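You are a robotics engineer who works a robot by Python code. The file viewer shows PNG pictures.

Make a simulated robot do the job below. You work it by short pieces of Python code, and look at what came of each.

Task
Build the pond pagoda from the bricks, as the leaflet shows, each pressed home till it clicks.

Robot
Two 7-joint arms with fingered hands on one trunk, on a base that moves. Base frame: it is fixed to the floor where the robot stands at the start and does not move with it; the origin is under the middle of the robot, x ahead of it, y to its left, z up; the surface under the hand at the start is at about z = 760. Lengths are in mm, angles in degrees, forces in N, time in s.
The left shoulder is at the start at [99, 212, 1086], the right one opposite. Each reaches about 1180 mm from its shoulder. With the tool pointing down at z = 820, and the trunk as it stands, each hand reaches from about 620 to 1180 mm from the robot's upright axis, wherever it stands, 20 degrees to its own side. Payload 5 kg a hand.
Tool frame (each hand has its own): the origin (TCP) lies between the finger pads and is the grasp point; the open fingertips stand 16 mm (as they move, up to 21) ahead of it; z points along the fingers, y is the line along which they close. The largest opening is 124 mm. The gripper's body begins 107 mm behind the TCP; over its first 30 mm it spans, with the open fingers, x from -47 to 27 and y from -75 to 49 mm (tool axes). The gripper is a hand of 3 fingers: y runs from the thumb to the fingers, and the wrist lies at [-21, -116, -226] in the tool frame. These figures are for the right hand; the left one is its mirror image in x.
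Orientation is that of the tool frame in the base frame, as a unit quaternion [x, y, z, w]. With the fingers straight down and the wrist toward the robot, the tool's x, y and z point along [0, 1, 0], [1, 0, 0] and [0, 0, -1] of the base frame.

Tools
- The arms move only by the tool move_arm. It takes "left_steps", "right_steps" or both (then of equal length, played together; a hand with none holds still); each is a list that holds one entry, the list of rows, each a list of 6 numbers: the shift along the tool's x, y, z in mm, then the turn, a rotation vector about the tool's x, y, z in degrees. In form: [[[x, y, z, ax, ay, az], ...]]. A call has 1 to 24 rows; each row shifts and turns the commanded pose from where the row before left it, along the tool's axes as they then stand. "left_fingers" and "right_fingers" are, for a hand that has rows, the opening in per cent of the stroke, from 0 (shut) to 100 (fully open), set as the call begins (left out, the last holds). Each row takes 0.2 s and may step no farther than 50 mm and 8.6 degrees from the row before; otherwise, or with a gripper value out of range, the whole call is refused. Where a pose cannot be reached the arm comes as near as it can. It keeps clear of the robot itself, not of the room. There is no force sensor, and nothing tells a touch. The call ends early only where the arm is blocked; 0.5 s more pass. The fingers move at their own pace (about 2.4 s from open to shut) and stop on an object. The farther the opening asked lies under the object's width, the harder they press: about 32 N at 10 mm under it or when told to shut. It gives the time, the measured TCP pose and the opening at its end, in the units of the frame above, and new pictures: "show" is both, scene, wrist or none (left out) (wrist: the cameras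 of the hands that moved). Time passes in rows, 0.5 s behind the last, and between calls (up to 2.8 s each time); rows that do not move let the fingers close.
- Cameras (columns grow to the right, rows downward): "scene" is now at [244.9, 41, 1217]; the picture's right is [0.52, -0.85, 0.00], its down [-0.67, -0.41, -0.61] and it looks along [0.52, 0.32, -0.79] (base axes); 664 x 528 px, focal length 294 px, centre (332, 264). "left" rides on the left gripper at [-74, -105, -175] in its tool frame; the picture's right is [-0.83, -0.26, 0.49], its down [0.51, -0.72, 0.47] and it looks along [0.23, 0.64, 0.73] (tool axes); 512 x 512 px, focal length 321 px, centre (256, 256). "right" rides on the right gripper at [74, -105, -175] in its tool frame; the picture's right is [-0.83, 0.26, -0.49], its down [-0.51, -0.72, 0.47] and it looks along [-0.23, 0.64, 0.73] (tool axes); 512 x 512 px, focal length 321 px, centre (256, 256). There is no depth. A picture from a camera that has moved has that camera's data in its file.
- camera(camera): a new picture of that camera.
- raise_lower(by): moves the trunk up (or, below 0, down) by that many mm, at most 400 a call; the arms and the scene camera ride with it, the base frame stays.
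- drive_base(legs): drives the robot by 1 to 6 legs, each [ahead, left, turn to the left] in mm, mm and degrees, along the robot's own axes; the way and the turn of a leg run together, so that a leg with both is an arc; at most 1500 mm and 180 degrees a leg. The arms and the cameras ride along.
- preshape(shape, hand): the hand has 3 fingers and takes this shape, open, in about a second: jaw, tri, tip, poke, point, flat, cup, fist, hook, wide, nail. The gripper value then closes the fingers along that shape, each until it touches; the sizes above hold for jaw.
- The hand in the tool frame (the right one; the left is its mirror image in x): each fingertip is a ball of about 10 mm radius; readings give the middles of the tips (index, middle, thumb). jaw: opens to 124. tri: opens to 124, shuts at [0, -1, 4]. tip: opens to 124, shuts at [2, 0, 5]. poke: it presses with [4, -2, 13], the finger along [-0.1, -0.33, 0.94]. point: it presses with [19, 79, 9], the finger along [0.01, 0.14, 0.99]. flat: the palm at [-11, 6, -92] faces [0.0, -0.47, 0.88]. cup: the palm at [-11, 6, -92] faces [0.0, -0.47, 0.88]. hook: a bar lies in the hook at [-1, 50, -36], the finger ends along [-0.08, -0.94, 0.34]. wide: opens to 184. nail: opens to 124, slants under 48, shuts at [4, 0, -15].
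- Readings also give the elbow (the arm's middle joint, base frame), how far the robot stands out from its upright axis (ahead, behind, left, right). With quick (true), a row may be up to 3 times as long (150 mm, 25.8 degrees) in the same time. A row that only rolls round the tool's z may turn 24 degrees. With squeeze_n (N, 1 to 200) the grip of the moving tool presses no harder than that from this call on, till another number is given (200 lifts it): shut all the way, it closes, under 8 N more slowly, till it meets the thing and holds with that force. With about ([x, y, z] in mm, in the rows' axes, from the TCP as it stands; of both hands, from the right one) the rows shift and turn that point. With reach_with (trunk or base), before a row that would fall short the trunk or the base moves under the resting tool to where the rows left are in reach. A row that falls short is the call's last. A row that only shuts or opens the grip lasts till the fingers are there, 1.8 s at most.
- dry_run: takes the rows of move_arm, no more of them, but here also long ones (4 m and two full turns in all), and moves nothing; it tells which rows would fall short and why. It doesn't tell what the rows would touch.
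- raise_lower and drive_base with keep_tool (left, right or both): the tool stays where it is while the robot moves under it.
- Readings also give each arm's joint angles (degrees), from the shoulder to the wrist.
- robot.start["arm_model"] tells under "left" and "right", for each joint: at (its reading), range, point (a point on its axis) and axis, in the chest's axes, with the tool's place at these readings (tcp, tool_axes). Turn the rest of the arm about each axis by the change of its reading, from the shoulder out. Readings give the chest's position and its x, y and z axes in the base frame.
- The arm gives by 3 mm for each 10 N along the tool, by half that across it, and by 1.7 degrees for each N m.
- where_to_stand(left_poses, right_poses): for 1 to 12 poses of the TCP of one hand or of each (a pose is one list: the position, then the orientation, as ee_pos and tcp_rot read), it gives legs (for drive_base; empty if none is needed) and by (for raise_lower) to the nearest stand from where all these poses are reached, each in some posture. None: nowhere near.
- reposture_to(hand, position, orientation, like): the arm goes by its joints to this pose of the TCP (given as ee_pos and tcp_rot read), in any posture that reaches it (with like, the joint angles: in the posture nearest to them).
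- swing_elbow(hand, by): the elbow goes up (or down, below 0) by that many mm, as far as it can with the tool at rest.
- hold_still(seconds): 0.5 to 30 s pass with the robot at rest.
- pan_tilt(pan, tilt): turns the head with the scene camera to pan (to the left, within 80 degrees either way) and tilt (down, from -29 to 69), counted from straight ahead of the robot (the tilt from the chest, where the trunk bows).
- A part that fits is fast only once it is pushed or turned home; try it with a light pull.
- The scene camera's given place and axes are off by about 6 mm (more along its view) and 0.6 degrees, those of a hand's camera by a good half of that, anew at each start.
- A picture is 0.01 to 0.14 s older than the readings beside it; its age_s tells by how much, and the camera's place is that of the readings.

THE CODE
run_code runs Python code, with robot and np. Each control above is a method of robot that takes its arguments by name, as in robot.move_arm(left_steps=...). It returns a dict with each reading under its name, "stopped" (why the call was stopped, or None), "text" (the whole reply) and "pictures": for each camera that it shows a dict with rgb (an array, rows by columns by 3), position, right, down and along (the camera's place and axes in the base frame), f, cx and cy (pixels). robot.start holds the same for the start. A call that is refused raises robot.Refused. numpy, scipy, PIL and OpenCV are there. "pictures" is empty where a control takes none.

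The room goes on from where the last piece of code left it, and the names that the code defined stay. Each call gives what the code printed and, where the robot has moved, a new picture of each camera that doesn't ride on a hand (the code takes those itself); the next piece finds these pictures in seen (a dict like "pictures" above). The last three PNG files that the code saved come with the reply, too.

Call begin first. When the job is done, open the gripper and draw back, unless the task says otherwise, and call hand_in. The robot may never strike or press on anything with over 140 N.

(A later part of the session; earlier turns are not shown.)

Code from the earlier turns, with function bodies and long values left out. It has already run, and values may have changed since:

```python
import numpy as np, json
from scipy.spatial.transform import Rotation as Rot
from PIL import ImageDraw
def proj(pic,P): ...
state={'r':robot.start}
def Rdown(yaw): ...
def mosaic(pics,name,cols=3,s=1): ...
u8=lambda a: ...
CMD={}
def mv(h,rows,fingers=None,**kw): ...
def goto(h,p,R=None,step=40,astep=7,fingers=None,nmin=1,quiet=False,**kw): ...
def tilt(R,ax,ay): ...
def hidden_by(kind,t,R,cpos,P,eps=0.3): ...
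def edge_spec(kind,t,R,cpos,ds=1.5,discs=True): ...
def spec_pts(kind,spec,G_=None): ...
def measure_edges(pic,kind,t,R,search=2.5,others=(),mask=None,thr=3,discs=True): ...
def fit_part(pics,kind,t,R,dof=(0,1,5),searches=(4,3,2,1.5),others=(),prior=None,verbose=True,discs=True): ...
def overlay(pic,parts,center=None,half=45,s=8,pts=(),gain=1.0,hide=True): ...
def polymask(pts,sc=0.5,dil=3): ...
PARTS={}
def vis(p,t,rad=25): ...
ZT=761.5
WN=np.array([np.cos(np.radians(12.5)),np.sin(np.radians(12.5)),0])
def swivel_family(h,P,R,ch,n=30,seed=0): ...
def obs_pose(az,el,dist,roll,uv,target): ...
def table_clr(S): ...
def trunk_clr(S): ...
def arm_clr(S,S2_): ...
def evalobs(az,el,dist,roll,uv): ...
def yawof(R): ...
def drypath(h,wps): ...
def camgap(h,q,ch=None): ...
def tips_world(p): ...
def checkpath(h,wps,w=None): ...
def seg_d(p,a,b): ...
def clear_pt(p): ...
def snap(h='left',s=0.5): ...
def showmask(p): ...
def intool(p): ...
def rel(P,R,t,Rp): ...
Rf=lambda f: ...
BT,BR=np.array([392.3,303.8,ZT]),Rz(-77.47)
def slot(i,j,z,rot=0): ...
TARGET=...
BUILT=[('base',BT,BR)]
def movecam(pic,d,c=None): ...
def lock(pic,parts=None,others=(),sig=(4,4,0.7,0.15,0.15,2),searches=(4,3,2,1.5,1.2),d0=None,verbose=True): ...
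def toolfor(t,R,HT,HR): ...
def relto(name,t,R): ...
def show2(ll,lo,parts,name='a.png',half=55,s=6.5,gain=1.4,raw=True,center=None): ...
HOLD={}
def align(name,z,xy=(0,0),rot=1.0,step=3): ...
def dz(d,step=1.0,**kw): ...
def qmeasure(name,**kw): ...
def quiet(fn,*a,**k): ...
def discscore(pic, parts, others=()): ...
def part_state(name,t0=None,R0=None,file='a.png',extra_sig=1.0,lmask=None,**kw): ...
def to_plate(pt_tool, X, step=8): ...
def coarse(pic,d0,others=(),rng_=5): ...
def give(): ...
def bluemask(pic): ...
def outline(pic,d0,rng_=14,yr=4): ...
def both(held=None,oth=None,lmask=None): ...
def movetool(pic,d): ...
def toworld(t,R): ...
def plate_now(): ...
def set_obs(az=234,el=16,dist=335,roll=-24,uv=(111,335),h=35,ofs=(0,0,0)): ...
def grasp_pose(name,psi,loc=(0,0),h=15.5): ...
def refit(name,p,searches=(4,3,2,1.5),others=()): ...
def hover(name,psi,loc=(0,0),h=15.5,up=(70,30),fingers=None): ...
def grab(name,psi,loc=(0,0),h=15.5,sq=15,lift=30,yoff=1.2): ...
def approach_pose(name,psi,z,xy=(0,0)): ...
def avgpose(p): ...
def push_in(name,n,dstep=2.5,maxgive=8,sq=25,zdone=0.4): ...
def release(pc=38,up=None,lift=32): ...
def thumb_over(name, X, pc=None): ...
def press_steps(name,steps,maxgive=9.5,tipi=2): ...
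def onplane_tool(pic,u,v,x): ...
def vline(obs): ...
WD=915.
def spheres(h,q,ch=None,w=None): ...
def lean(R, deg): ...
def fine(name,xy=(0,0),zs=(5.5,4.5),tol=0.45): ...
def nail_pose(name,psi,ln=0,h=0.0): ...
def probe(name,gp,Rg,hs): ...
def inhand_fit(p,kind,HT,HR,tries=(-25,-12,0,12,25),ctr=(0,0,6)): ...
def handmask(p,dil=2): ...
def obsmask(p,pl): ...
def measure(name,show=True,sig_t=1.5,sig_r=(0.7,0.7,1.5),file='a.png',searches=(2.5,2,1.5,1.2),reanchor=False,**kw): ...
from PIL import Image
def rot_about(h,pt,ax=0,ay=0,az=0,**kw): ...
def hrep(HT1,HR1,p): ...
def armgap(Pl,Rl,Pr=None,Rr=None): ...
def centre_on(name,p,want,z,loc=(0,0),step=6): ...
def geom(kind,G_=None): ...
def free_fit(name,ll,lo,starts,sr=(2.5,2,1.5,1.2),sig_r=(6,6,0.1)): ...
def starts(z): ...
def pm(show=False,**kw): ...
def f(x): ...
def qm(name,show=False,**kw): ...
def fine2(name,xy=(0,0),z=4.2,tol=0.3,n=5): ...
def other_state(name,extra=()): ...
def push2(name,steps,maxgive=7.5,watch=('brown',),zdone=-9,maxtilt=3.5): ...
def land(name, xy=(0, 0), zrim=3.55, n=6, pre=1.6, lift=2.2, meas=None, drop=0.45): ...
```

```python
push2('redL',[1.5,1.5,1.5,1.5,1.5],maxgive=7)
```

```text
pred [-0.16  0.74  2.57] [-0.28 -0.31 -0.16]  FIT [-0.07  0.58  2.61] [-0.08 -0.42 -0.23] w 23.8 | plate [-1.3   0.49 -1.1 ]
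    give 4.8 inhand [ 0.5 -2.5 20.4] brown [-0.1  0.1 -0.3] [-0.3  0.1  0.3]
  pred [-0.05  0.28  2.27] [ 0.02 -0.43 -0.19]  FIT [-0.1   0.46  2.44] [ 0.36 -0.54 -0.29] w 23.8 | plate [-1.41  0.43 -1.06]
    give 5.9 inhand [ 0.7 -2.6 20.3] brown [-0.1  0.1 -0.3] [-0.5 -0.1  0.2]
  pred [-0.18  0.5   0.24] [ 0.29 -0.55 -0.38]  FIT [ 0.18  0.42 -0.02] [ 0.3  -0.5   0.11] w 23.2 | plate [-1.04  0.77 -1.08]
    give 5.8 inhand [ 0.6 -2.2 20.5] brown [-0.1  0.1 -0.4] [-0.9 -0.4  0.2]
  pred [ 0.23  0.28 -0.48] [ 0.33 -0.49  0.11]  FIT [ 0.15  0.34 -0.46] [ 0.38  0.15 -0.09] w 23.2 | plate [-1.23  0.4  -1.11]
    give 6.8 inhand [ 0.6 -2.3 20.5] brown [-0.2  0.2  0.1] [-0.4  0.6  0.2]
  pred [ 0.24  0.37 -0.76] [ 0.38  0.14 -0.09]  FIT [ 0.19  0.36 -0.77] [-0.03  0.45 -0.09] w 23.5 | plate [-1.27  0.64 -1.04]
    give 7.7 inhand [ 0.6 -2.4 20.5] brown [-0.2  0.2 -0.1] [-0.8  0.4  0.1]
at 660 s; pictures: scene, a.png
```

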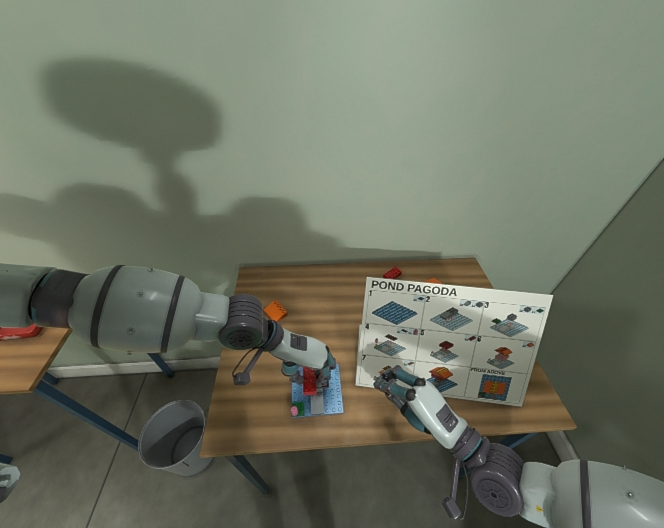

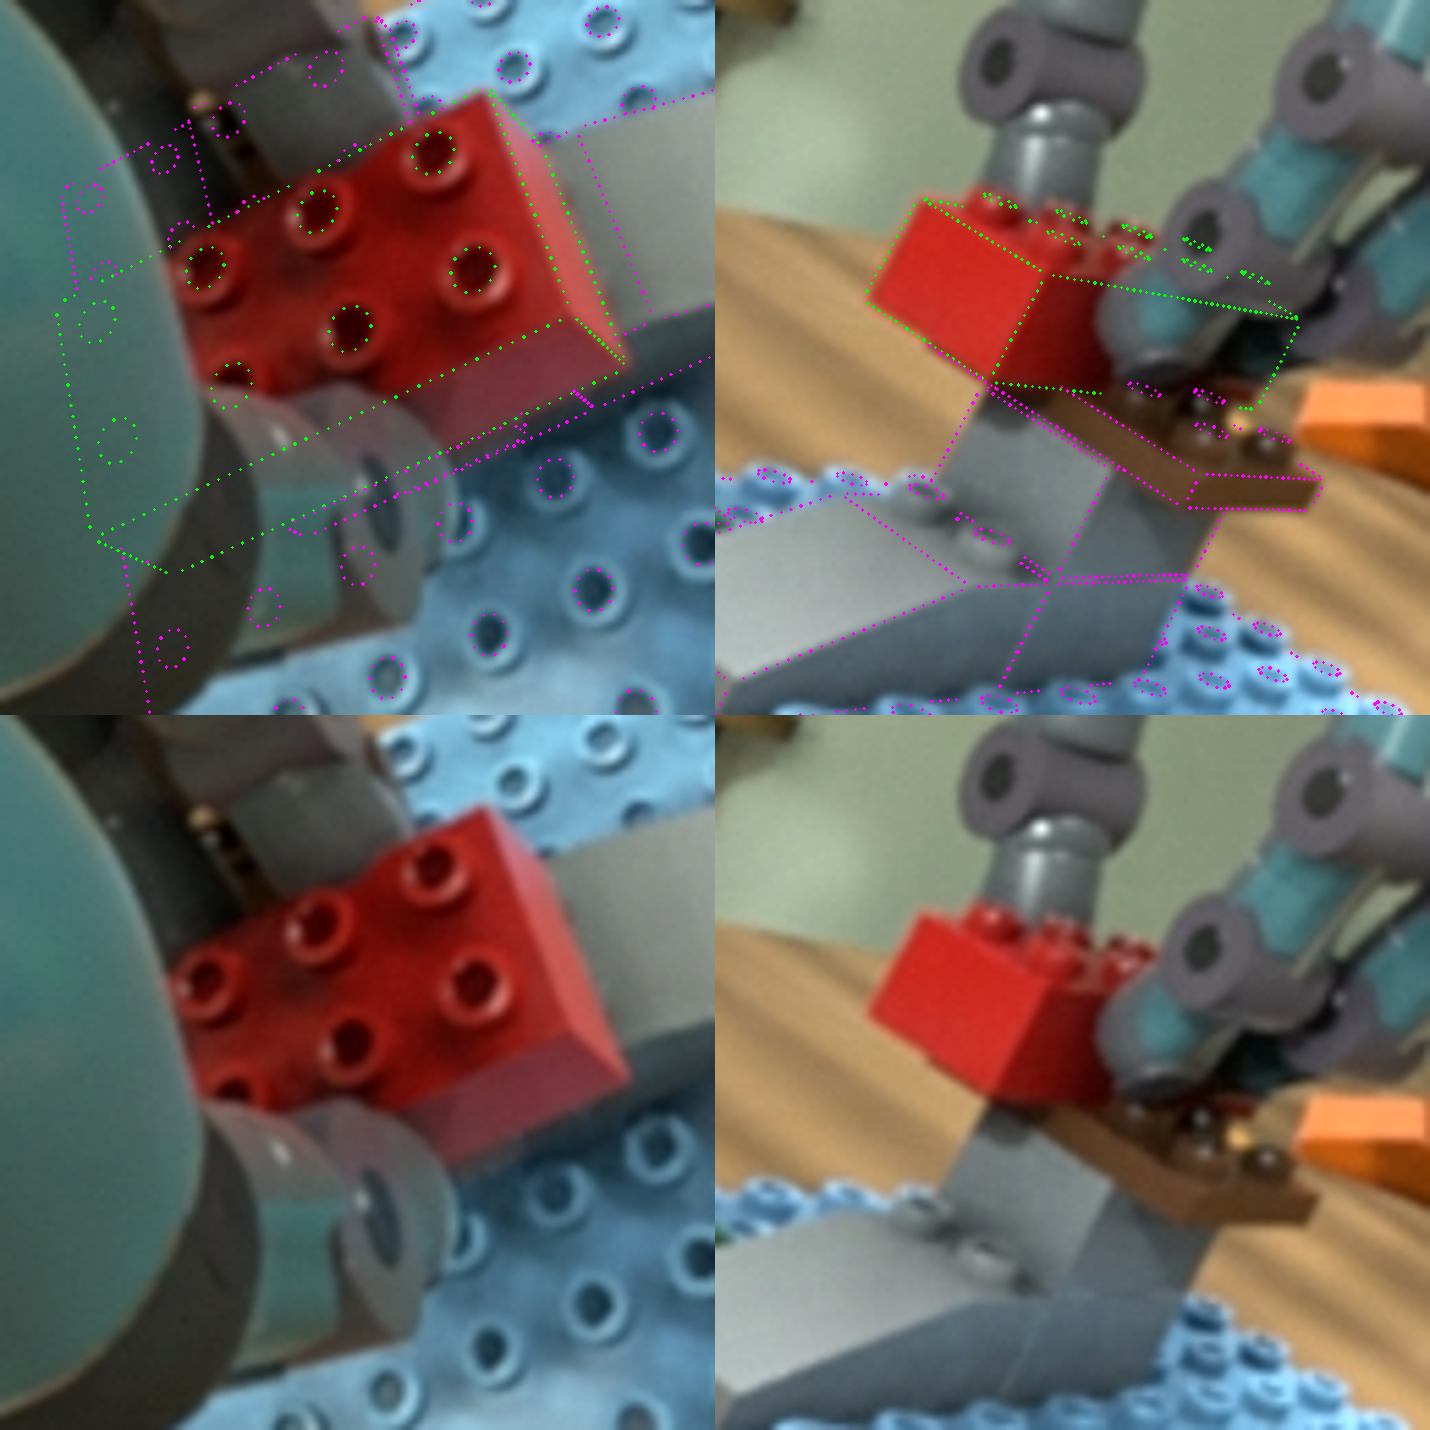

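```python
release(pc=38,up=6.3,lift=36)
t1,R1=part_state('redL',HOLD['wt'],HOLD['wR'],half=65,s=5.5);print(other_state('brown',[('b24',t1,R1)]))
```

```text
redL rel [-0.11  0.11 -0.51] [-0.07  0.39  0.52] gaps {'+16,-32': -0.6, '+16,+32': -0.7, '-16,-32': -0.4, '-16,+32': -0.4} | dl [-2.14 -1.74  0.9  -1.89] do [-2.02  1.21 -1.78]
brown [-0.1 -0.2 -0.4] [-0.6  0.  -0. ]
at 665 s; pictures: scene, a.png
```

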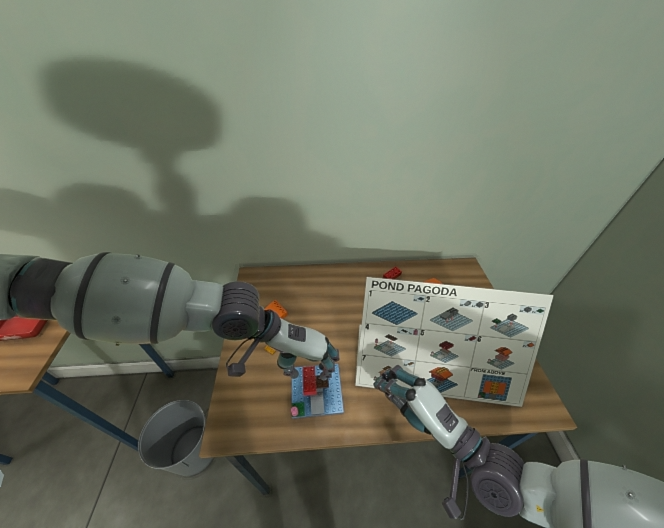

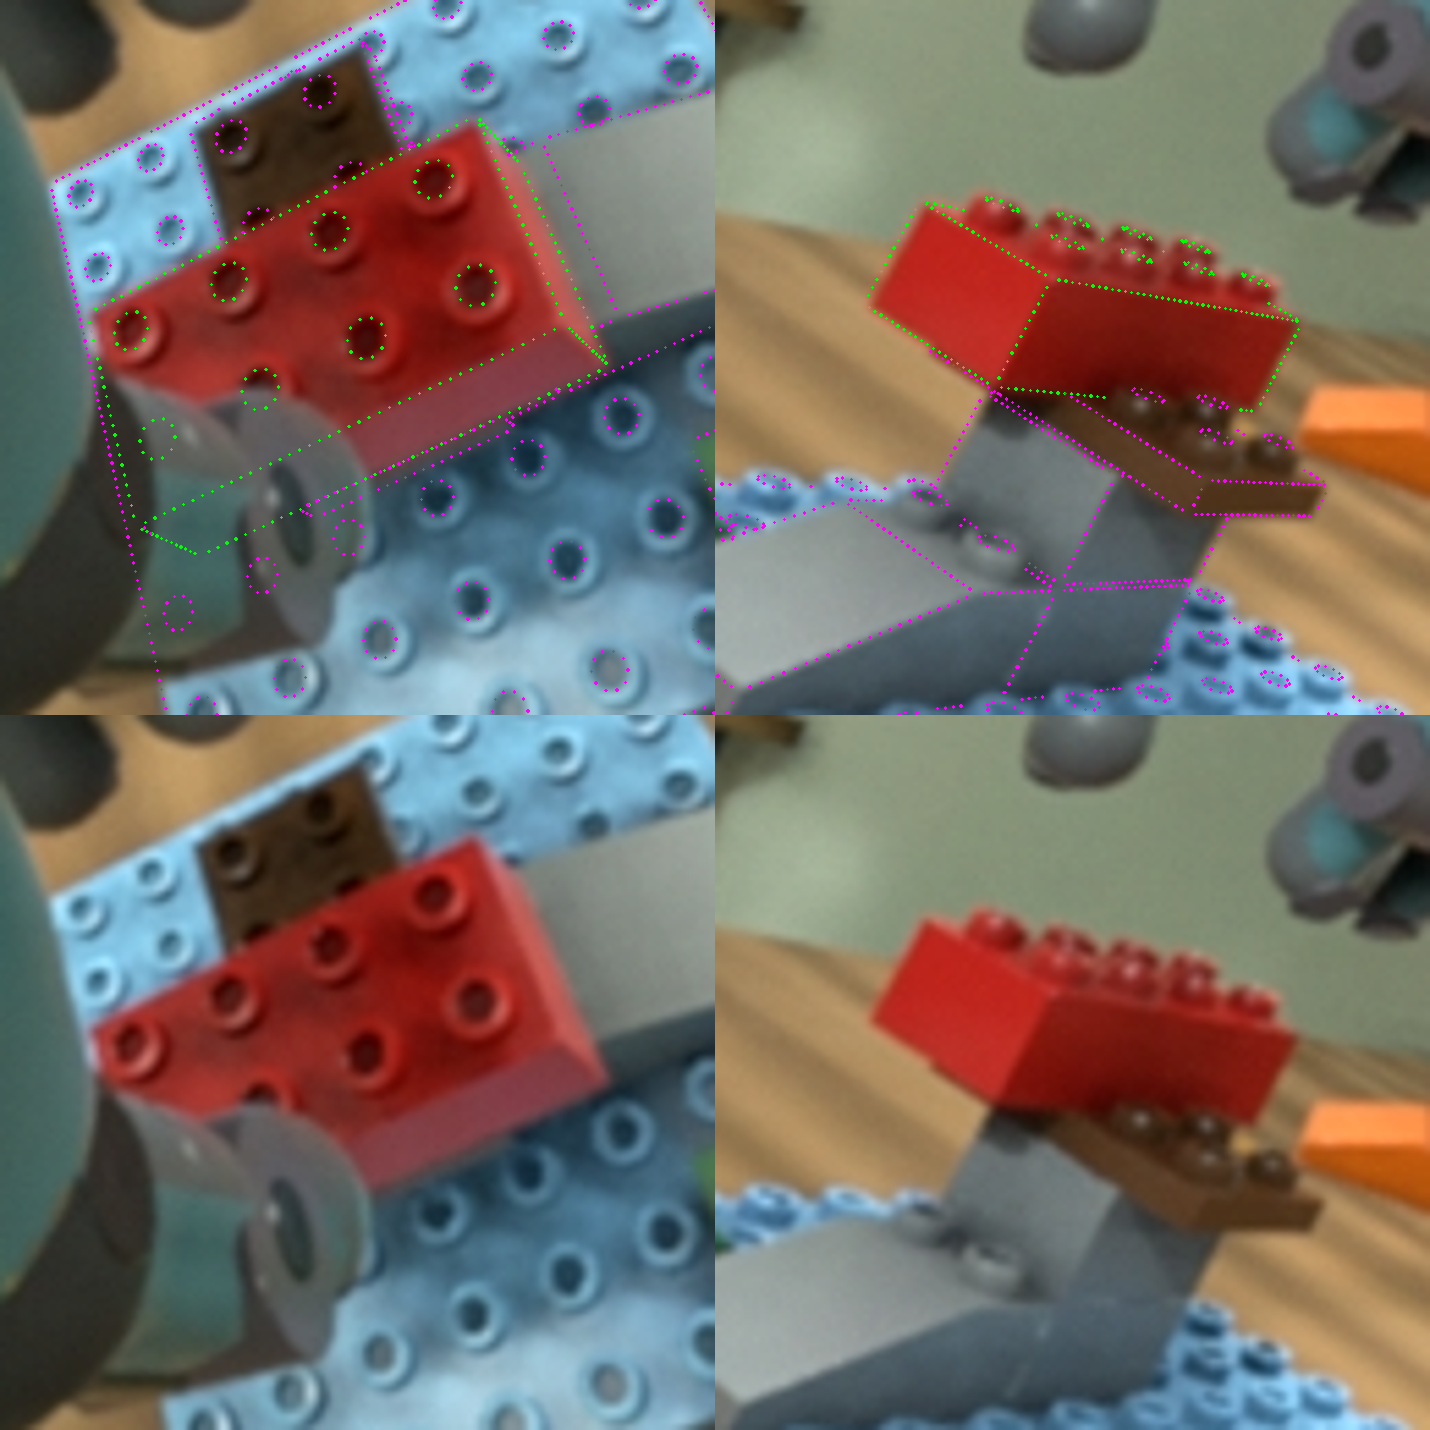

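```python
BUILT.append(TARGET['redL'])
print(WN,WD)
k,t,R=PARTS['red2'];print('wall dist',WD-WN[:2]@t[:2])
for psi,ln,ax in ((-42,0,0),(-42,8,0),(-42,0,8),(-48,0,0)):
    gp,Rg=grasp_pose('red2',-42,h=15);Rg=tilt(lean(Rdown(psi),ln),ax,0)
    print(psi,ln,ax);checkpath('left',[((400,380,905),Rdown(-70)),((620,370,905),Rdown(-50)),((740,230,880),Rg),(gp+[0,0,60],Rg),(gp,Rg)],w=78)
```

```text
[0.98 0.22 0.  ] 915.0
wall dist 73.65658478616899
-42 0 0
[400. 380. 905.] ok True q [  84.   68. -109.  128.   70.  -32.   -8.] clr [ 73. 376. 110.] elbow [ 182.  851. 1308.] camgap (0, 999)
[620. 370. 905.] ok True q [  86.   53. -103.  103.   73.  -33.    6.] clr [ 95. 168. 142.] elbow [ 288.  780. 1293.] camgap (0, 999)
[740. 230. 880.] ok True q [  84.   31. -100.   82.   67.  -35.   19.] clr [ 34.  74. 117.] elbow [ 393.  637. 1255.] camgap (0, 999)
[837. 113. 842.] ok True q [ 80.   9. -96.  49.  81. -34.   1.] clr [35.  5. 79.] elbow [ 434.  461. 1215.] camgap (0, 999)
[837. 113. 782.] ok True q [ 75.   5. -95.  40.  85. -31.  -8.] clr [26.  5. 19.] elbow [ 421.  427. 1179.] camgap (0, 999)
-42 8 0
[400. 380. 905.] ok True q [  84.   68. -109.  128.   70.  -32.   -8.] clr [ 73. 376. 110.] elbow [ 182.  851. 1308.] camgap (0, 999)
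[620. 370. 905.] ok True q [  86.   53. -103.  103.   73.  -33.    6.] clr [ 95. 168. 142.] elbow [ 288.  780. 1293.] camgap (0, 999)
[740. 230. 880.] ok True q [ 83.  31. -99.  85.  53. -40.  28.] clr [  8.  79. 119.] elbow [ 394.  633. 1251.] camgap (0, 999)
[837. 113. 842.] ok True q [ 81.   9. -99.  54.  65. -35.  13.] clr [12. 10. 81.] elbow [ 435.  462. 1220.] camgap (0, 999)
[837. 113. 782.] ok True q [ 77.   6. -99.  45.  67. -31.   8.] clr [10. 10. 21.] elbow [ 424.  433. 1186.] camgap (0, 999)
-42 0 8
[400. 380. 905.] ok True q [  84.   68. -109.  128.   70.  -32.   -8.] clr [ 73. 376. 110.] elbow [ 182.  851. 1308.] camgap (0, 999)
[620. 370. 905.] ok True q [  86.   53. -103.  103.   73.  -33.    6.] clr [ 95. 168. 142.] elbow [ 288.  780. 1293.] camgap (0, 999)
[740. 230. 880.] ok True q [  86.   28. -101.   77.   75.  -43.   15.] clr [ 46.  71. 110.] elbow [ 410.  609. 1269.] camgap (0, 999)
[837. 113. 842.] ok True q [ 81.   4. -96.  40.  87. -43.  -5.] clr [54.  2. 71.] elbow [ 438.  415. 1222.] camgap (0, 999)
[837. 113. 782.] ok True q [ 76.  -2. -94.  27.  90. -40. -15.] clr [18.  2. 11.] elbow [ 422.  369. 1186.] camgap (0, 999)
-48 0 0
[400. 380. 905.] ok True q [  84.   68. -109.  128.   70.  -32.   -8.] clr [ 73. 376. 110.] elbow [ 182.  851. 1308.] camgap (0, 999)
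[620. 370. 905.] ok True q [  86.   53. -103.  103.   73.  -33.    6.] clr [ 95. 168. 142.] elbow [ 288.  780. 1293.] camgap (0, 999)
[740. 230. 880.] ok True q [  85.   31. -101.   80.   76.  -34.    7.] clr [ 44.  80. 117.] elbow [ 396.  635. 1259.] camgap (0, 999)
[837. 113. 842.] ok True q [ 80.   9. -95.  46.  90. -35. -13.] clr [42. 10. 79.] elbow [ 433.  455. 1213.] camgap (0, 999)
[837. 113. 782.] ok True q [ 75.   4. -93.  36.  93. -33. -23.] clr [28. 10. 19.] elbow [ 420.  417. 1176.] camgap (0, 999)
at 665 s; pictures: none, as the robot has not moved
```

```python
goto('left',(400,380,905),Rdown(-70),step=20,astep=4,fingers=40)
print(state['r']['text'])
```

```text
left cmd [400. 380. 905.] meas-cmd [-1.7  0.5  1.3] aerr [-0.2 -0.2 -0.4] w 49.1 q [  84   68 -108  128   70  -32   -9] clr [118. 376. 144.]
t: 665.9
left_ee_pos: [398.3, 380.5, 906.3]
left_tcp_rot: [0.985, 0.17, 0.001, 0.002]
left_width: 49.1
left_shape: tri
left_fingertips: [[-11.2, 33.5, 5.0], [11.9, 34.4, 5.0], [0.3, -34.7, 4.1]]
left_joint angles: [83.7, 68.4, -108.1, 127.7, 70.3, -31.9, -9.2]
left_elbow: [180.3, 851.8, 1308.5]
right_ee_pos: [381.0, 148.4, 881.4]
right_tcp_rot: [0.307, 0.812, 0.479, 0.131]
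right_width: 0.0
right_shape: jaw
right_fingertips: [[10.5, 4.2, 4.7], [-14.9, 1.2, 2.1], [-1.6, -3.1, 2.2]]
right_joint angles: [35.3, 61.2, -87.6, 116.5, -115.4, -40.7, 157.7]
right_elbow: [99.1, -407.6, 1140.7]
left joints allow a turn about the tool's z of: [210.0, -150.0]
trunk travel left (down, up): [-555.0, 9.0]
robot x, y, heading: [-31.9, 208.7, -0.2]
stands out: [477.0, 260.0, 729.0, 694.0]
chest position: [-38.6, 209.4, 1374.4]
chest axes: [[0.9882, -0.0018, -0.1532], [0.0018, 1.0, -0.0003], [0.1532, 0.0001, 0.9882]]
head pan, tilt: [10.0, 45.0]
at 666 s; pictures: scene
```

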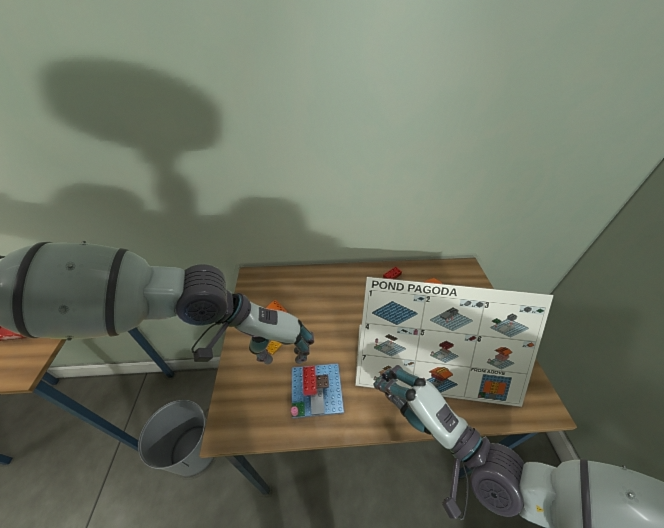

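```python
W=[((620,370,905),Rdown(-55)),((735,240,880),Rdown(-60)),((785,190,850),Rdown(-62))]
checkpath('left',W)
for w_ in W: goto('left',*w_,step=30,astep=6)
p=snap();refit('red2',p,searches=(6,5,4,3,2,1.5));refit('org2',p,searches=(6,5,4,3,2,1.5))
im=Image.fromarray(u8(p['rgb']*1.4)).resize((1280,1280),Image.BICUBIC);d=ImageDraw.Draw(im)
wt=np.array([-WN[1],WN[0],0])
for off,col in ((0,(255,0,0)),(15,(0,255,255))):
    for s_ in np.arange(-420,300,10):
        X=WN*(WD+off)+wt*s_+[0,0,ZT]
        if (X-p['position'])@p['along']>20:
            u,v=proj(p,X)[0]*2.5;d.ellipse([u-1.5,v-1.5,u+1.5,v+1.5],fill=col)
im.save('b.png')
mosaic([overlay(p,[PARTS[n]],half=55,s=6,gain=1.6) for n in ('red2','org2')],'a.png',2)
```

```text
[620. 370. 905.] ok True q [  86.   53. -103.  101.   81.  -32.   -5.] clr [ 93. 173. 142.] elbow [ 291.  779. 1294.] camgap (0, 999)
[735. 240. 880.] ok True q [ 84.  31. -99.  77.  93. -35. -19.] clr [ 73.  95. 117.] elbow [ 393.  638. 1255.] camgap (0, 999)
[785. 190. 850.] ok True q [ 80.  21. -95.  60. 100. -38. -32.] clr [68. 58. 87.] elbow [ 417.  556. 1222.] camgap (0, 999)
left cmd [620. 370. 905.] meas-cmd [-0.8 -0.4  4.1] aerr [ 0.1  0.4 -0.4] w 49.1 q [  87   53 -103  101   82  -33   -6] clr [129. 175. 144.]
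left cmd [735. 240. 880.] meas-cmd [-2.5 -1.5  1.9] aerr [ 0.3  0.2 -0.3] w 49.0 q [ 84  31 -99  77  93 -35 -19] clr [ 72.  97. 119.]
left cmd [785. 190. 850.] meas-cmd [-2.9 -0.  -0.3] aerr [ 0.1  0.1 -0.2] w 49.0 q [ 80  21 -95  61  99 -38 -31] clr [78. 58. 88.]
b24 t [836.62 115.8  761.5 ] ypr [-134.07    0.      0.  ] n 126 mad 0.21
   moved [-0.06  2.63] -2.08
s34 t [809.67 -17.28 761.5 ] ypr [123.04   0.     0.  ] n 237 mad 0.18
   moved [ 4.36 -0.11] -0.74
at 671 s; pictures: scene, b.png, a.png
```

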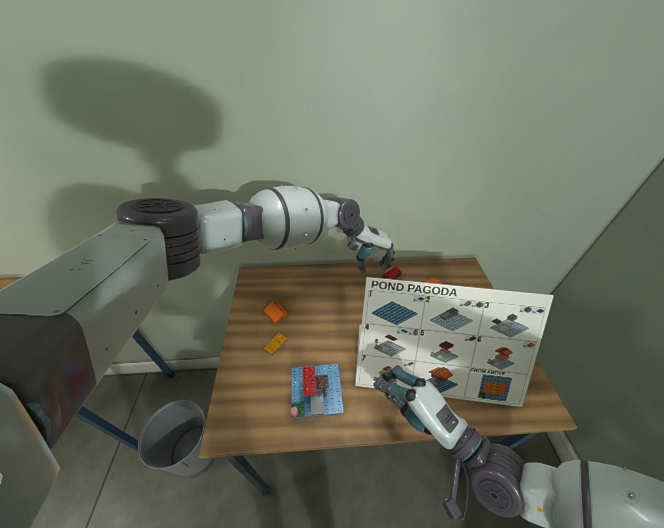

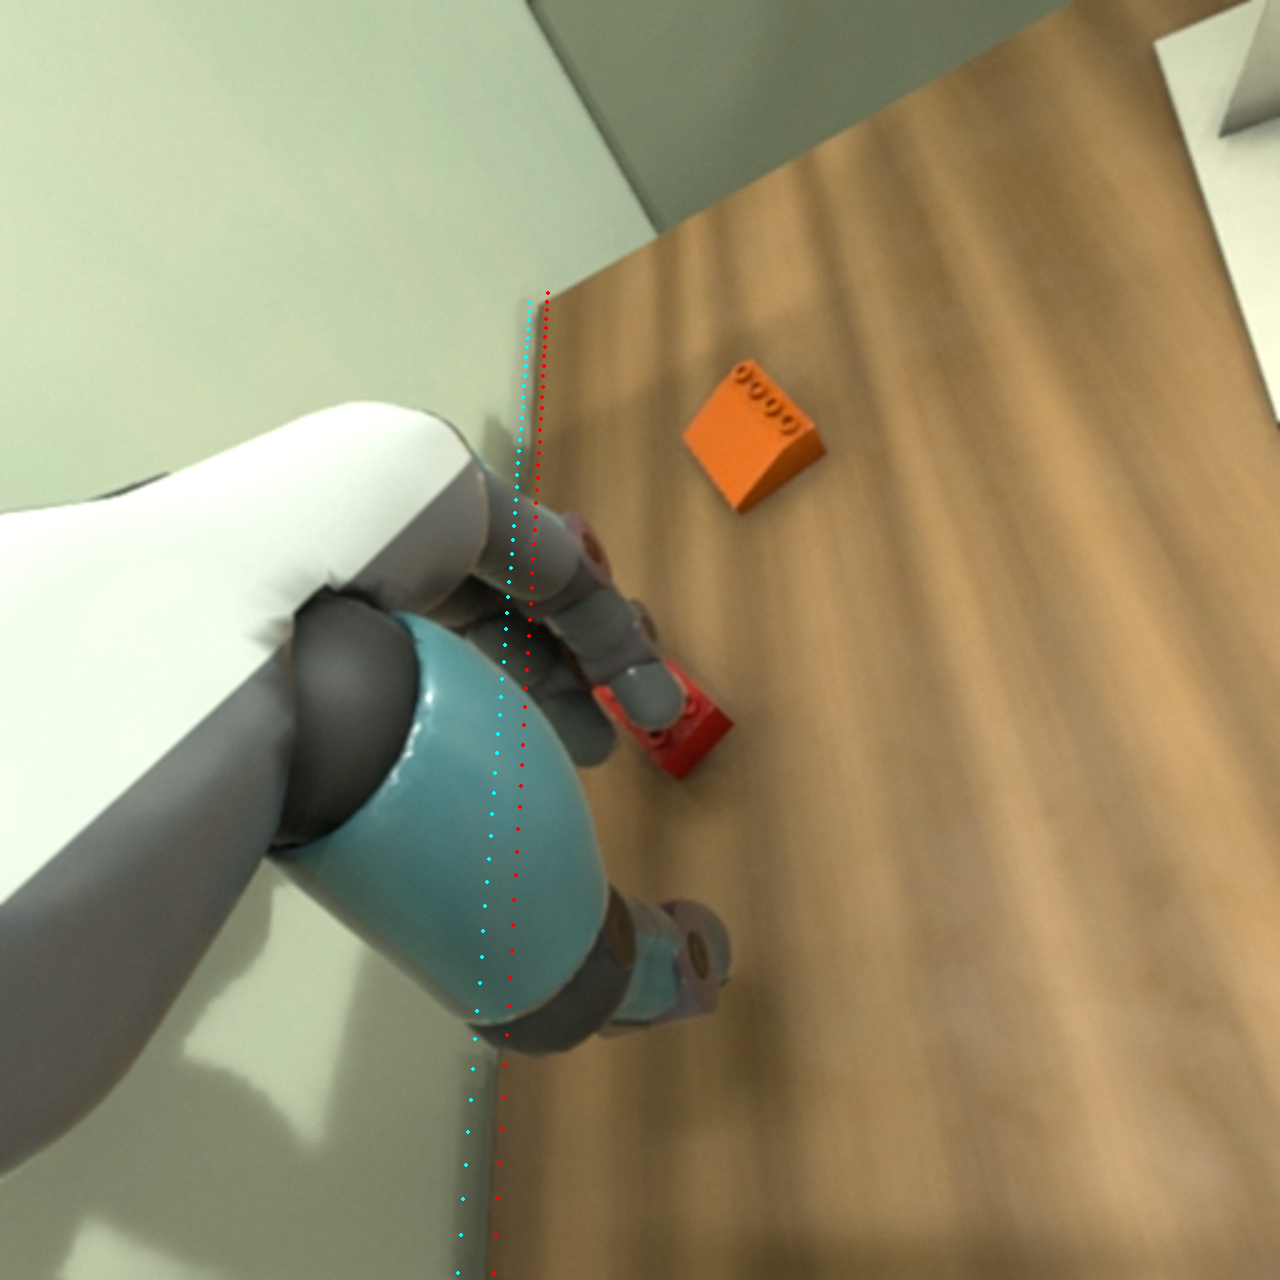

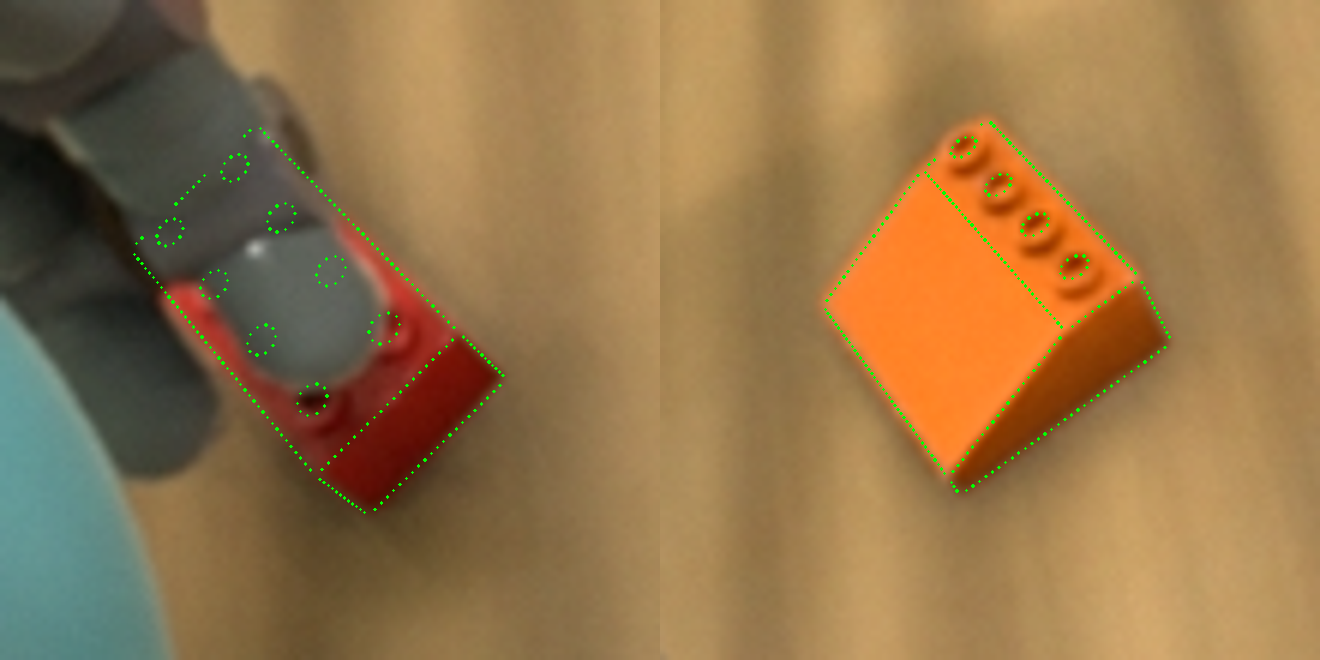

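```python
k,t,R=PARTS['red2'];Rg=Rdown(-46);gp=np.r_[t[:2],ZT+14.8+5.2]
W=[(gp+[-20,15,45],Rg),(gp+[0,0,30],Rg),(gp,Rg)]
state['w']=78;checkpath('left',W);
goto('left',*W[0],step=12,astep=4,fingers=63);p=snap();refit('red2',p)
k,t,R=PARTS['red2'];gp=np.r_[t[:2],ZT+14.8+5.2]
goto('left',gp+[0,0,28],Rg,step=6);p2=snap();refit('red2',p2);print(p2['tips'].tolist())
mosaic([overlay(q,[PARTS['red2']],half=80,s=4.3,gain=1.6,pts=tips_world(q)) for q in (p,p2)],'a.png',2)
```

```text
[817. 131. 826.] ok True q [  82.   12. -103.   53.   88.  -30.   -3.] clr [63. 20. 64.] elbow [ 435.  486. 1225.] camgap (0, 999)
[837. 116. 812.] ok True q [ 79.   7. -99.  44.  93. -31. -12.] clr [50.  3. 49.] elbow [ 433.  444. 1206.] camgap (0, 999)
[837. 116. 782.] ok True q [ 77.   5. -98.  38.  95. -31. -18.] clr [32.  3. 18.] elbow [ 425.  425. 1185.] camgap (0, 999)
left cmd [816.6 130.8 826.5] meas-cmd [-2.6 -0.9  1.8] aerr [ 0.  -0.1 -0.3] w 76.3 q [  82   12 -103   54   88  -30   -3] clr [63. 22. 64.]
b24 t [836.12 117.1  761.5 ] ypr [-132.48    0.      0.  ] n 270 mad 0.14
   moved [-0.5  1.3] 1.59
left cmd [836.1 117.1 809.5] meas-cmd [-1.5 -1.   2.1] aerr [-0.   0.1 -0.3] w 76.3 q [ 79   8 -99  44  92 -32 -12] clr [50.  5. 48.]
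b24 t [836.15 117.01 761.5 ] ypr [-132.29    0.      0.  ] n 222 mad 0.16
   moved [ 0.03 -0.09] 0.19
[[-12.4, 49.6, 5.1], [12.5, 47.8, 5.1], [-0.2, -50.0, 4.5]]
at 675 s; pictures: scene, a.png
```

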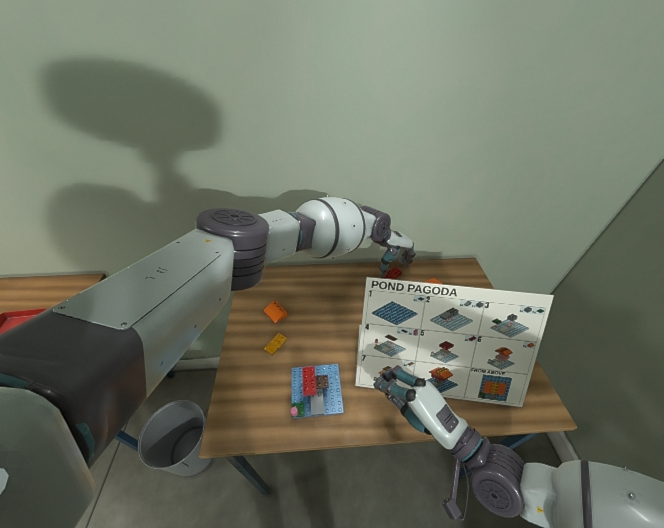

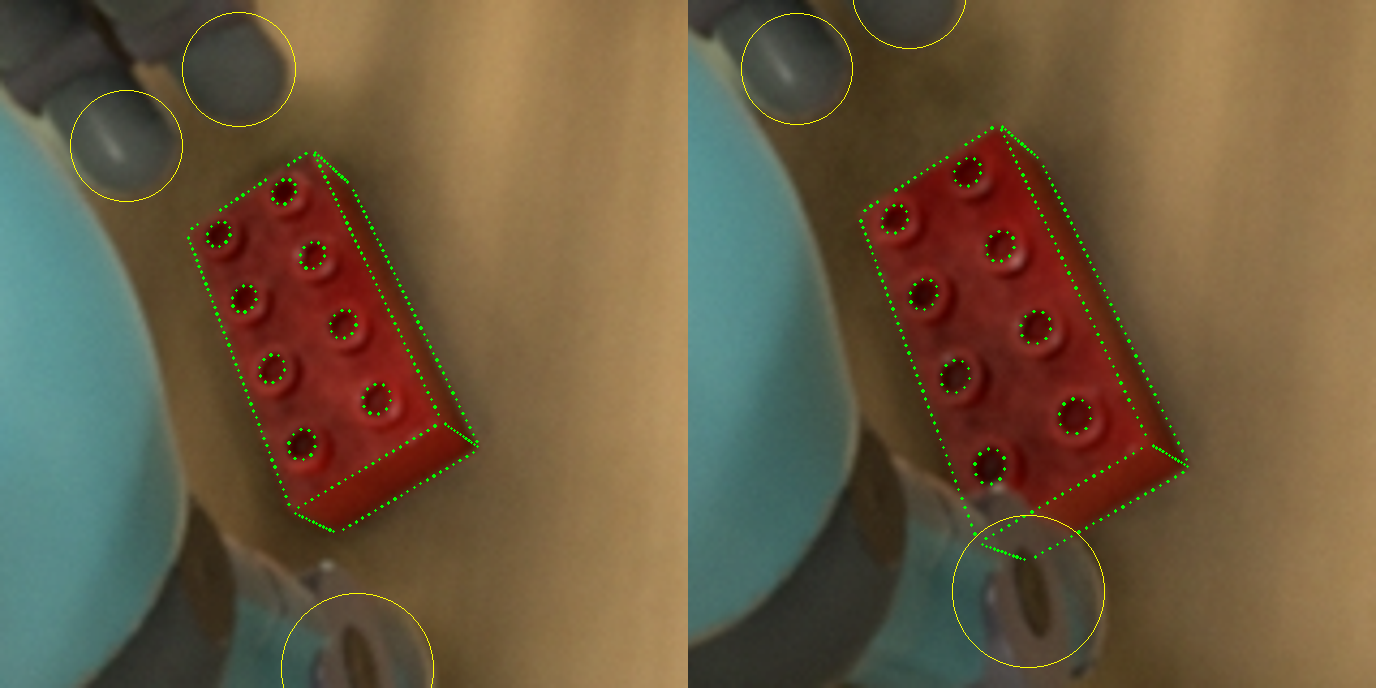

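```python
Rg=Rdown(-44);zg=ZT+13.0+5.2
goto('left',CMD['left'][0]+Rg@np.array([0,-2.5,0]),Rg,step=3,quiet=True);p=snap();refit('red2',p)
centre_on('red2',p,(-0.8,1.5),zg+14,step=5);p=snap();refit('red2',p);print(p['tips'].tolist())
centre_on('red2',p,(-0.8,1.5),zg,step=5)
mv('left',[[0]*6],fingers=0,squeeze_n=18);mv('left',[[0]*6]);pd=snap();print('width',state['r']['left_width'],pd['tips'].tolist())
refit('red2',pd,searches=(4,3,2,1.5));k,t,R=PARTS['red2'];HT,HR=rel(*pd['tool'],t,R);print('in hand',HT,yawof(R),yawof(Rg))
goto('left',CMD['left'][0]+[-10,5,20],step=6,quiet=True);p1=snap();print('width',state['r']['left_width'],p1['tips'].tolist())
HOLD.update(t=HT,R=HR,kind=k)
mosaic([overlay(intool(p),[(k,HT,HR)],half=75,s=4.7,gain=1.6) for p in (pd,p1)],'a.png',2)
```

```text
b24 t [836.5  117.57 761.5 ] ypr [-132.29    0.      0.  ] n 225 mad 0.17
   moved [0.35 0.56] 0.0
  part in tool [ 2.17  2.56 48.62]
b24 t [836.26 117.36 761.5 ] ypr [-132.36    0.      0.  ] n 230 mad 0.14
   moved [-0.23 -0.21] -0.07
[[-12.4, 49.6, 5.1], [12.5, 47.8, 5.1], [-0.2, -50.0, 4.5]]
  part in tool [-0.9   1.79 32.91]
width 57.0 [[-12.1, 39.4, 6.1], [12.0, 38.4, 4.9], [-0.2, -40.4, 3.3]]
b24 t [834.93 119.08 761.5 ] ypr [-132.79    0.      0.  ] n 149 mad 0.12
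   moved [-1.34  1.73] -0.43
in hand [-0.68 -1.04 18.81] -132.78730489580843 46.00000000000001
width 57.0 [[-12.1, 39.4, 6.1], [12.0, 38.4, 4.9], [-0.2, -40.4, 3.3]]
at 684 s; pictures: scene, a.png
```

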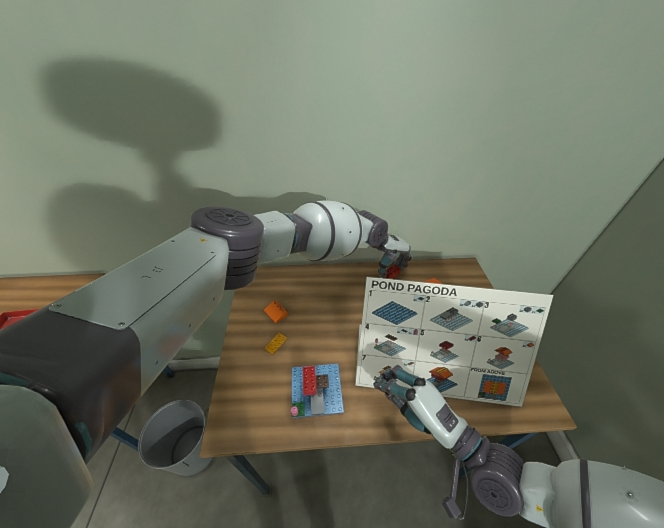

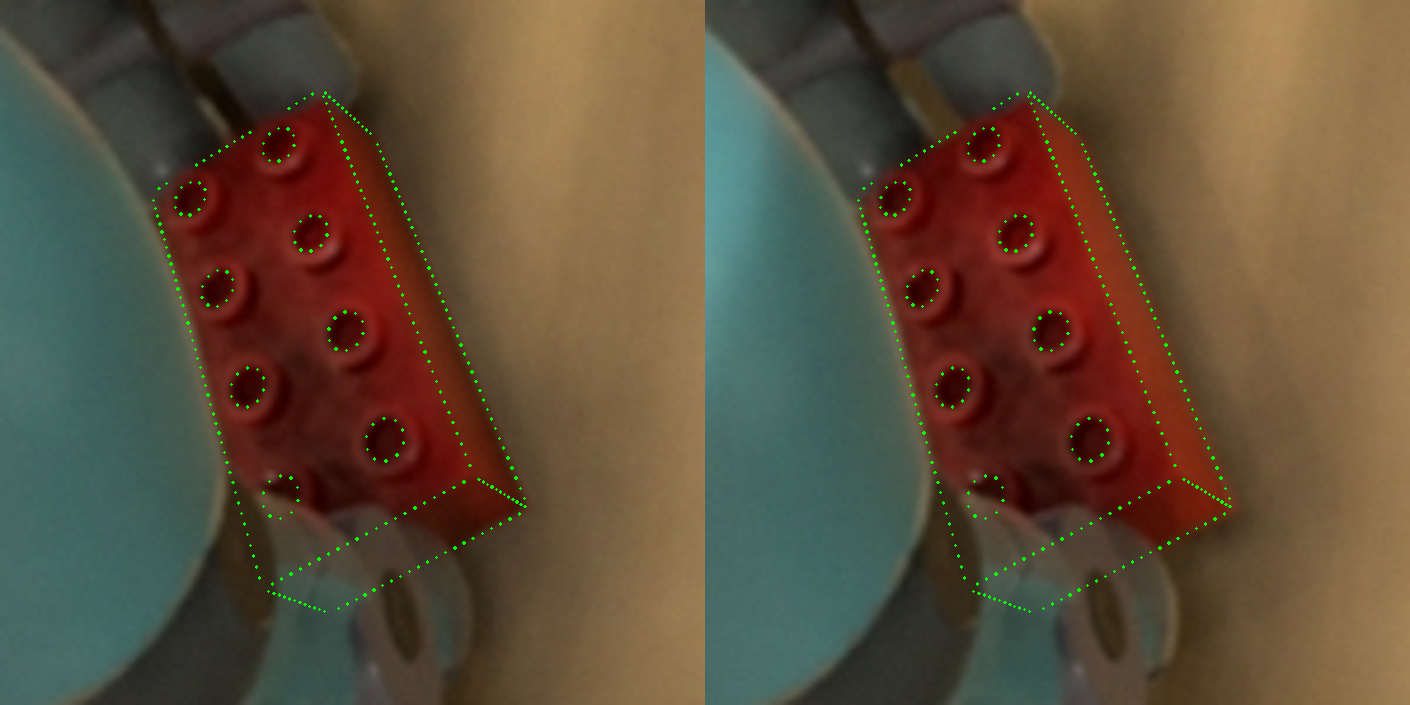

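```python
state['w']=57
P,Rt=approach_pose('redR',12.5,30,xy=(2,0));HOLD['Ra']=None;print(P,yawof(Rt)-90)
W=[((790,180,840),Rdown(-52)),((720,280,875),Rdown(-55)),((600,390,890),Rdown(-35)),((470,370,890),Rt),(P+[0,0,8],Rt),(P,Rt),(P-[0,0,30],Rt)]
checkpath('left',W);
for w_ in W[:4]: goto('left',*w_,step=22,astep=5,quiet=True)
print(armgap(P-[0,0,30],Rt))
goto('left',*W[4],step=12,quiet=True);goto('left',*W[5],step=6)
t1,R1=qmeasure('redR',sig_t=2,sig_r=(2,2,2),searches=(3.5,2.5,2,1.5,1.2),reanchor=True,half=75,s=4.7)
```

```text
[399.71 289.08 861.51] 13.067187768998295
[790. 180. 840.] ok True q [  82.   20. -101.   62.   91.  -32.  -12.] clr [51. 16. 42.] elbow [ 422.  549. 1234.] camgap (0, 999)
[720. 280. 875.] ok True q [  85.   36. -103.   82.   88.  -31.  -11.] clr [57. 50. 81.] elbow [ 377.  672. 1270.] camgap (0, 999)
[600. 390. 890.] ok True q [  84.   56. -103.  108.   50.  -36.   36.] clr [ 97. 103. 114.] elbow [ 266.  797. 1286.] camgap (0, 999)
[470. 370. 890.] ok True q [ 67.  54. -94. 130.  20. -84.  98.] clr [139. 180. 127.] elbow [ 247.  785. 1208.] camgap (0, 999)
[400. 289. 870.] ok True q [ 63.  44. -97. 133.  13. -96. 105.] clr [ 75. 297. 107.] elbow [ 279.  724. 1149.] camgap (0, 999)
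[400. 289. 862.] ok True q [ 62.  43. -97. 133.  13. -96. 106.] clr [ 74. 372.  99.] elbow [ 277.  723. 1146.] camgap (0, 999)
[400. 289. 832.] ok True q [ 60.  43. -99. 130.  10. -93. 106.] clr [ 69. 372.  69.] elbow [ 272.  720. 1135.] camgap (0, 999)
(49, array([ 314.,  193., 1007.]), array([372., 146., 952.]))
left cmd [399.7 289.1 861.5] meas-cmd [-1.1 -0.9  2.3] aerr [ 0.3  0.2 -0.4] w 56.1 q [ 63  43 -98 133  13 -96 106] clr [ 73. 373. 100.]
  pred [ 2.08 -0.24 32.27] [-0.19  0.31 -0.15]  FIT [ 1.29  0.07 31.06] [-0.71  0.53 -0.3 ] w 56.1 | plate [-2.54  0.77 -1.74]
at 695 s; pictures: scene, a.png
```

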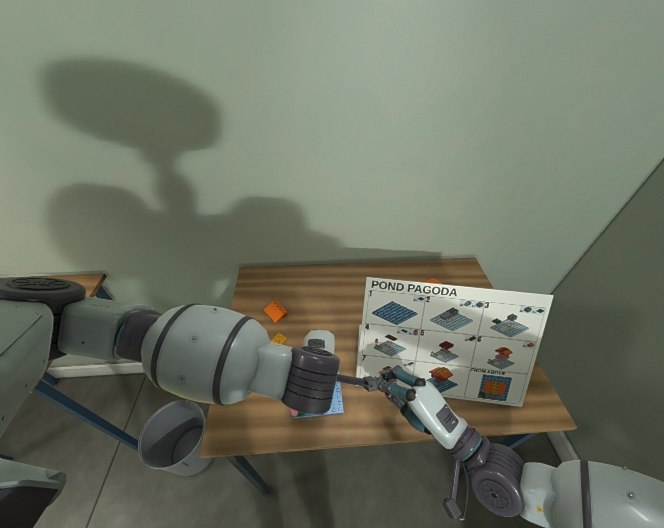

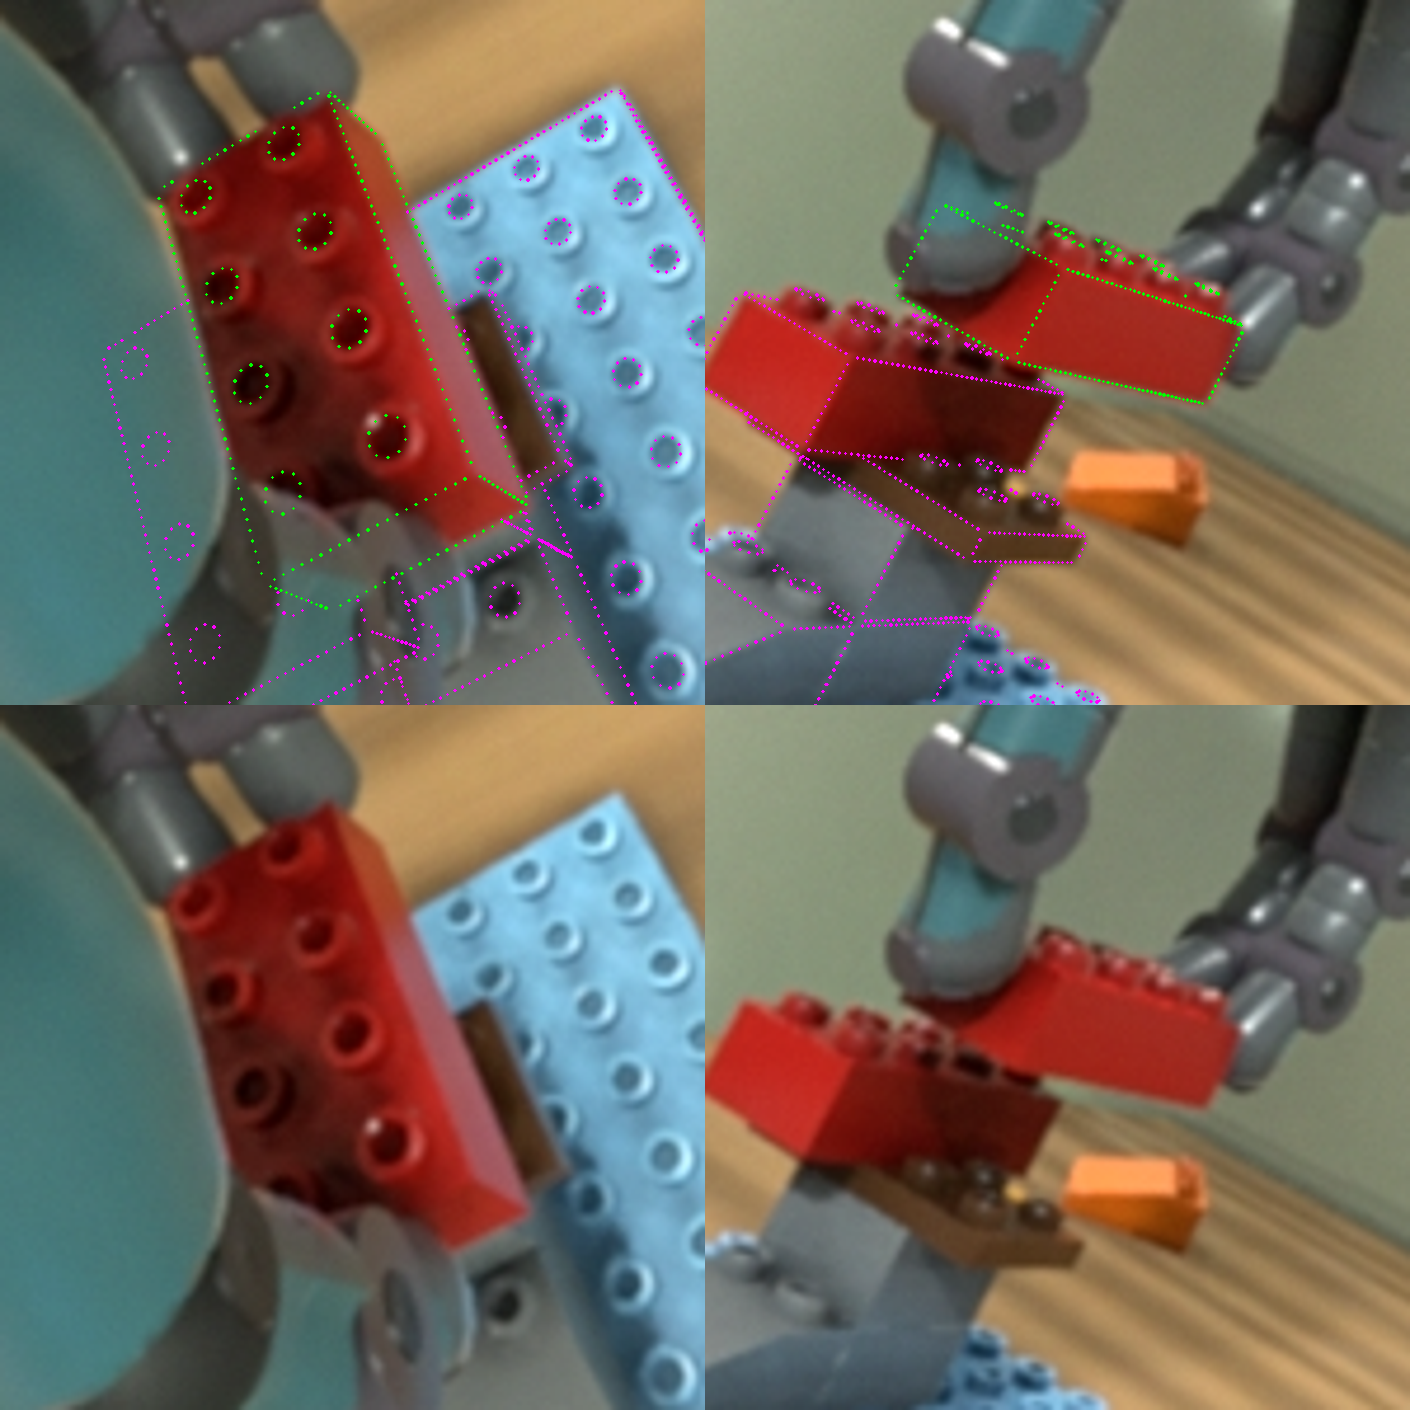

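```python
mv('left',[[0]*6]*3,fingers=0,squeeze_n=25)
def qm(name,show=False,**kw): return qmeasure(name,sig_t=1.5,sig_r=(1,1,1.5),reanchor=True,show=show,half=75,s=4.7,**kw)
align('redR',25,xy=(2.3,0.3),rot=0.8,step=4);qm('redR')
align('redR',13,xy=(2.3,0.3),rot=0.8,step=3);qm('redR')
align('redR',5.0,xy=(2.0,0.3),rot=0.7,step=2);qm('redR',True);print(HOLD['ll']['tips'].tolist(),HOLD['t'],other_state('redL',[('b24',HOLD['wt'],HOLD['wR'])]))
```

```text
left cmd [400.  288.2 855.5] meas-cmd [-0.6  0.2  2.4] aerr [ 0.   0.2 -0.1] w 55.9 q [ 62  43 -98 133  12 -96 106] clr [ 73. 373.  94.]
  pred [ 2.71  0.9  25.11] [-0.04 -0.08  0.22]  FIT [ 2.95  0.9  25.22] [ 0.75 -0.5  -0.09] w 55.9 | plate [-2.67  0.54 -1.7 ]
left cmd [399.5 288.6 843.2] meas-cmd [-1.9 -1.2  2.4] aerr [ 0.3 -0.1 -0.1] w 55.9 q [ 61  43 -98 131  11 -95 106] clr [ 71. 374.  82.]
  pred [ 2.27 -0.38 13.2 ] [ 0.25 -0.08 -0.1 ]  FIT [ 2.4  -0.44 13.2 ] [ 0.52 -0.52 -0.17] w 55.9 | plate [-2.83  0.42 -1.65]
left cmd [400.3 289.1 835. ] meas-cmd [-1.6 -2.3  2. ] aerr [ 0.3  0.  -0.1] w 55.9 q [ 62  43 -99 130  12 -95 106] clr [ 70. 372.  74.]
  pred [2.34 0.88 5.4 ] [ 0.09 -0.04 -0.14]  FIT [2.24 1.03 5.12] [0.15 0.14 0.03] w 55.9 | plate [-2.03  1.26 -1.76]
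[[-12.7, 38.0, 4.8], [12.0, 38.4, 4.9], [0.0, -39.9, 4.0]] [-0.16 -0.64 20.2 ] redL [ 0.3  0.3 -1.4] [-1.3  1.6  0.1]
at 700 s; pictures: scene, a.png
```

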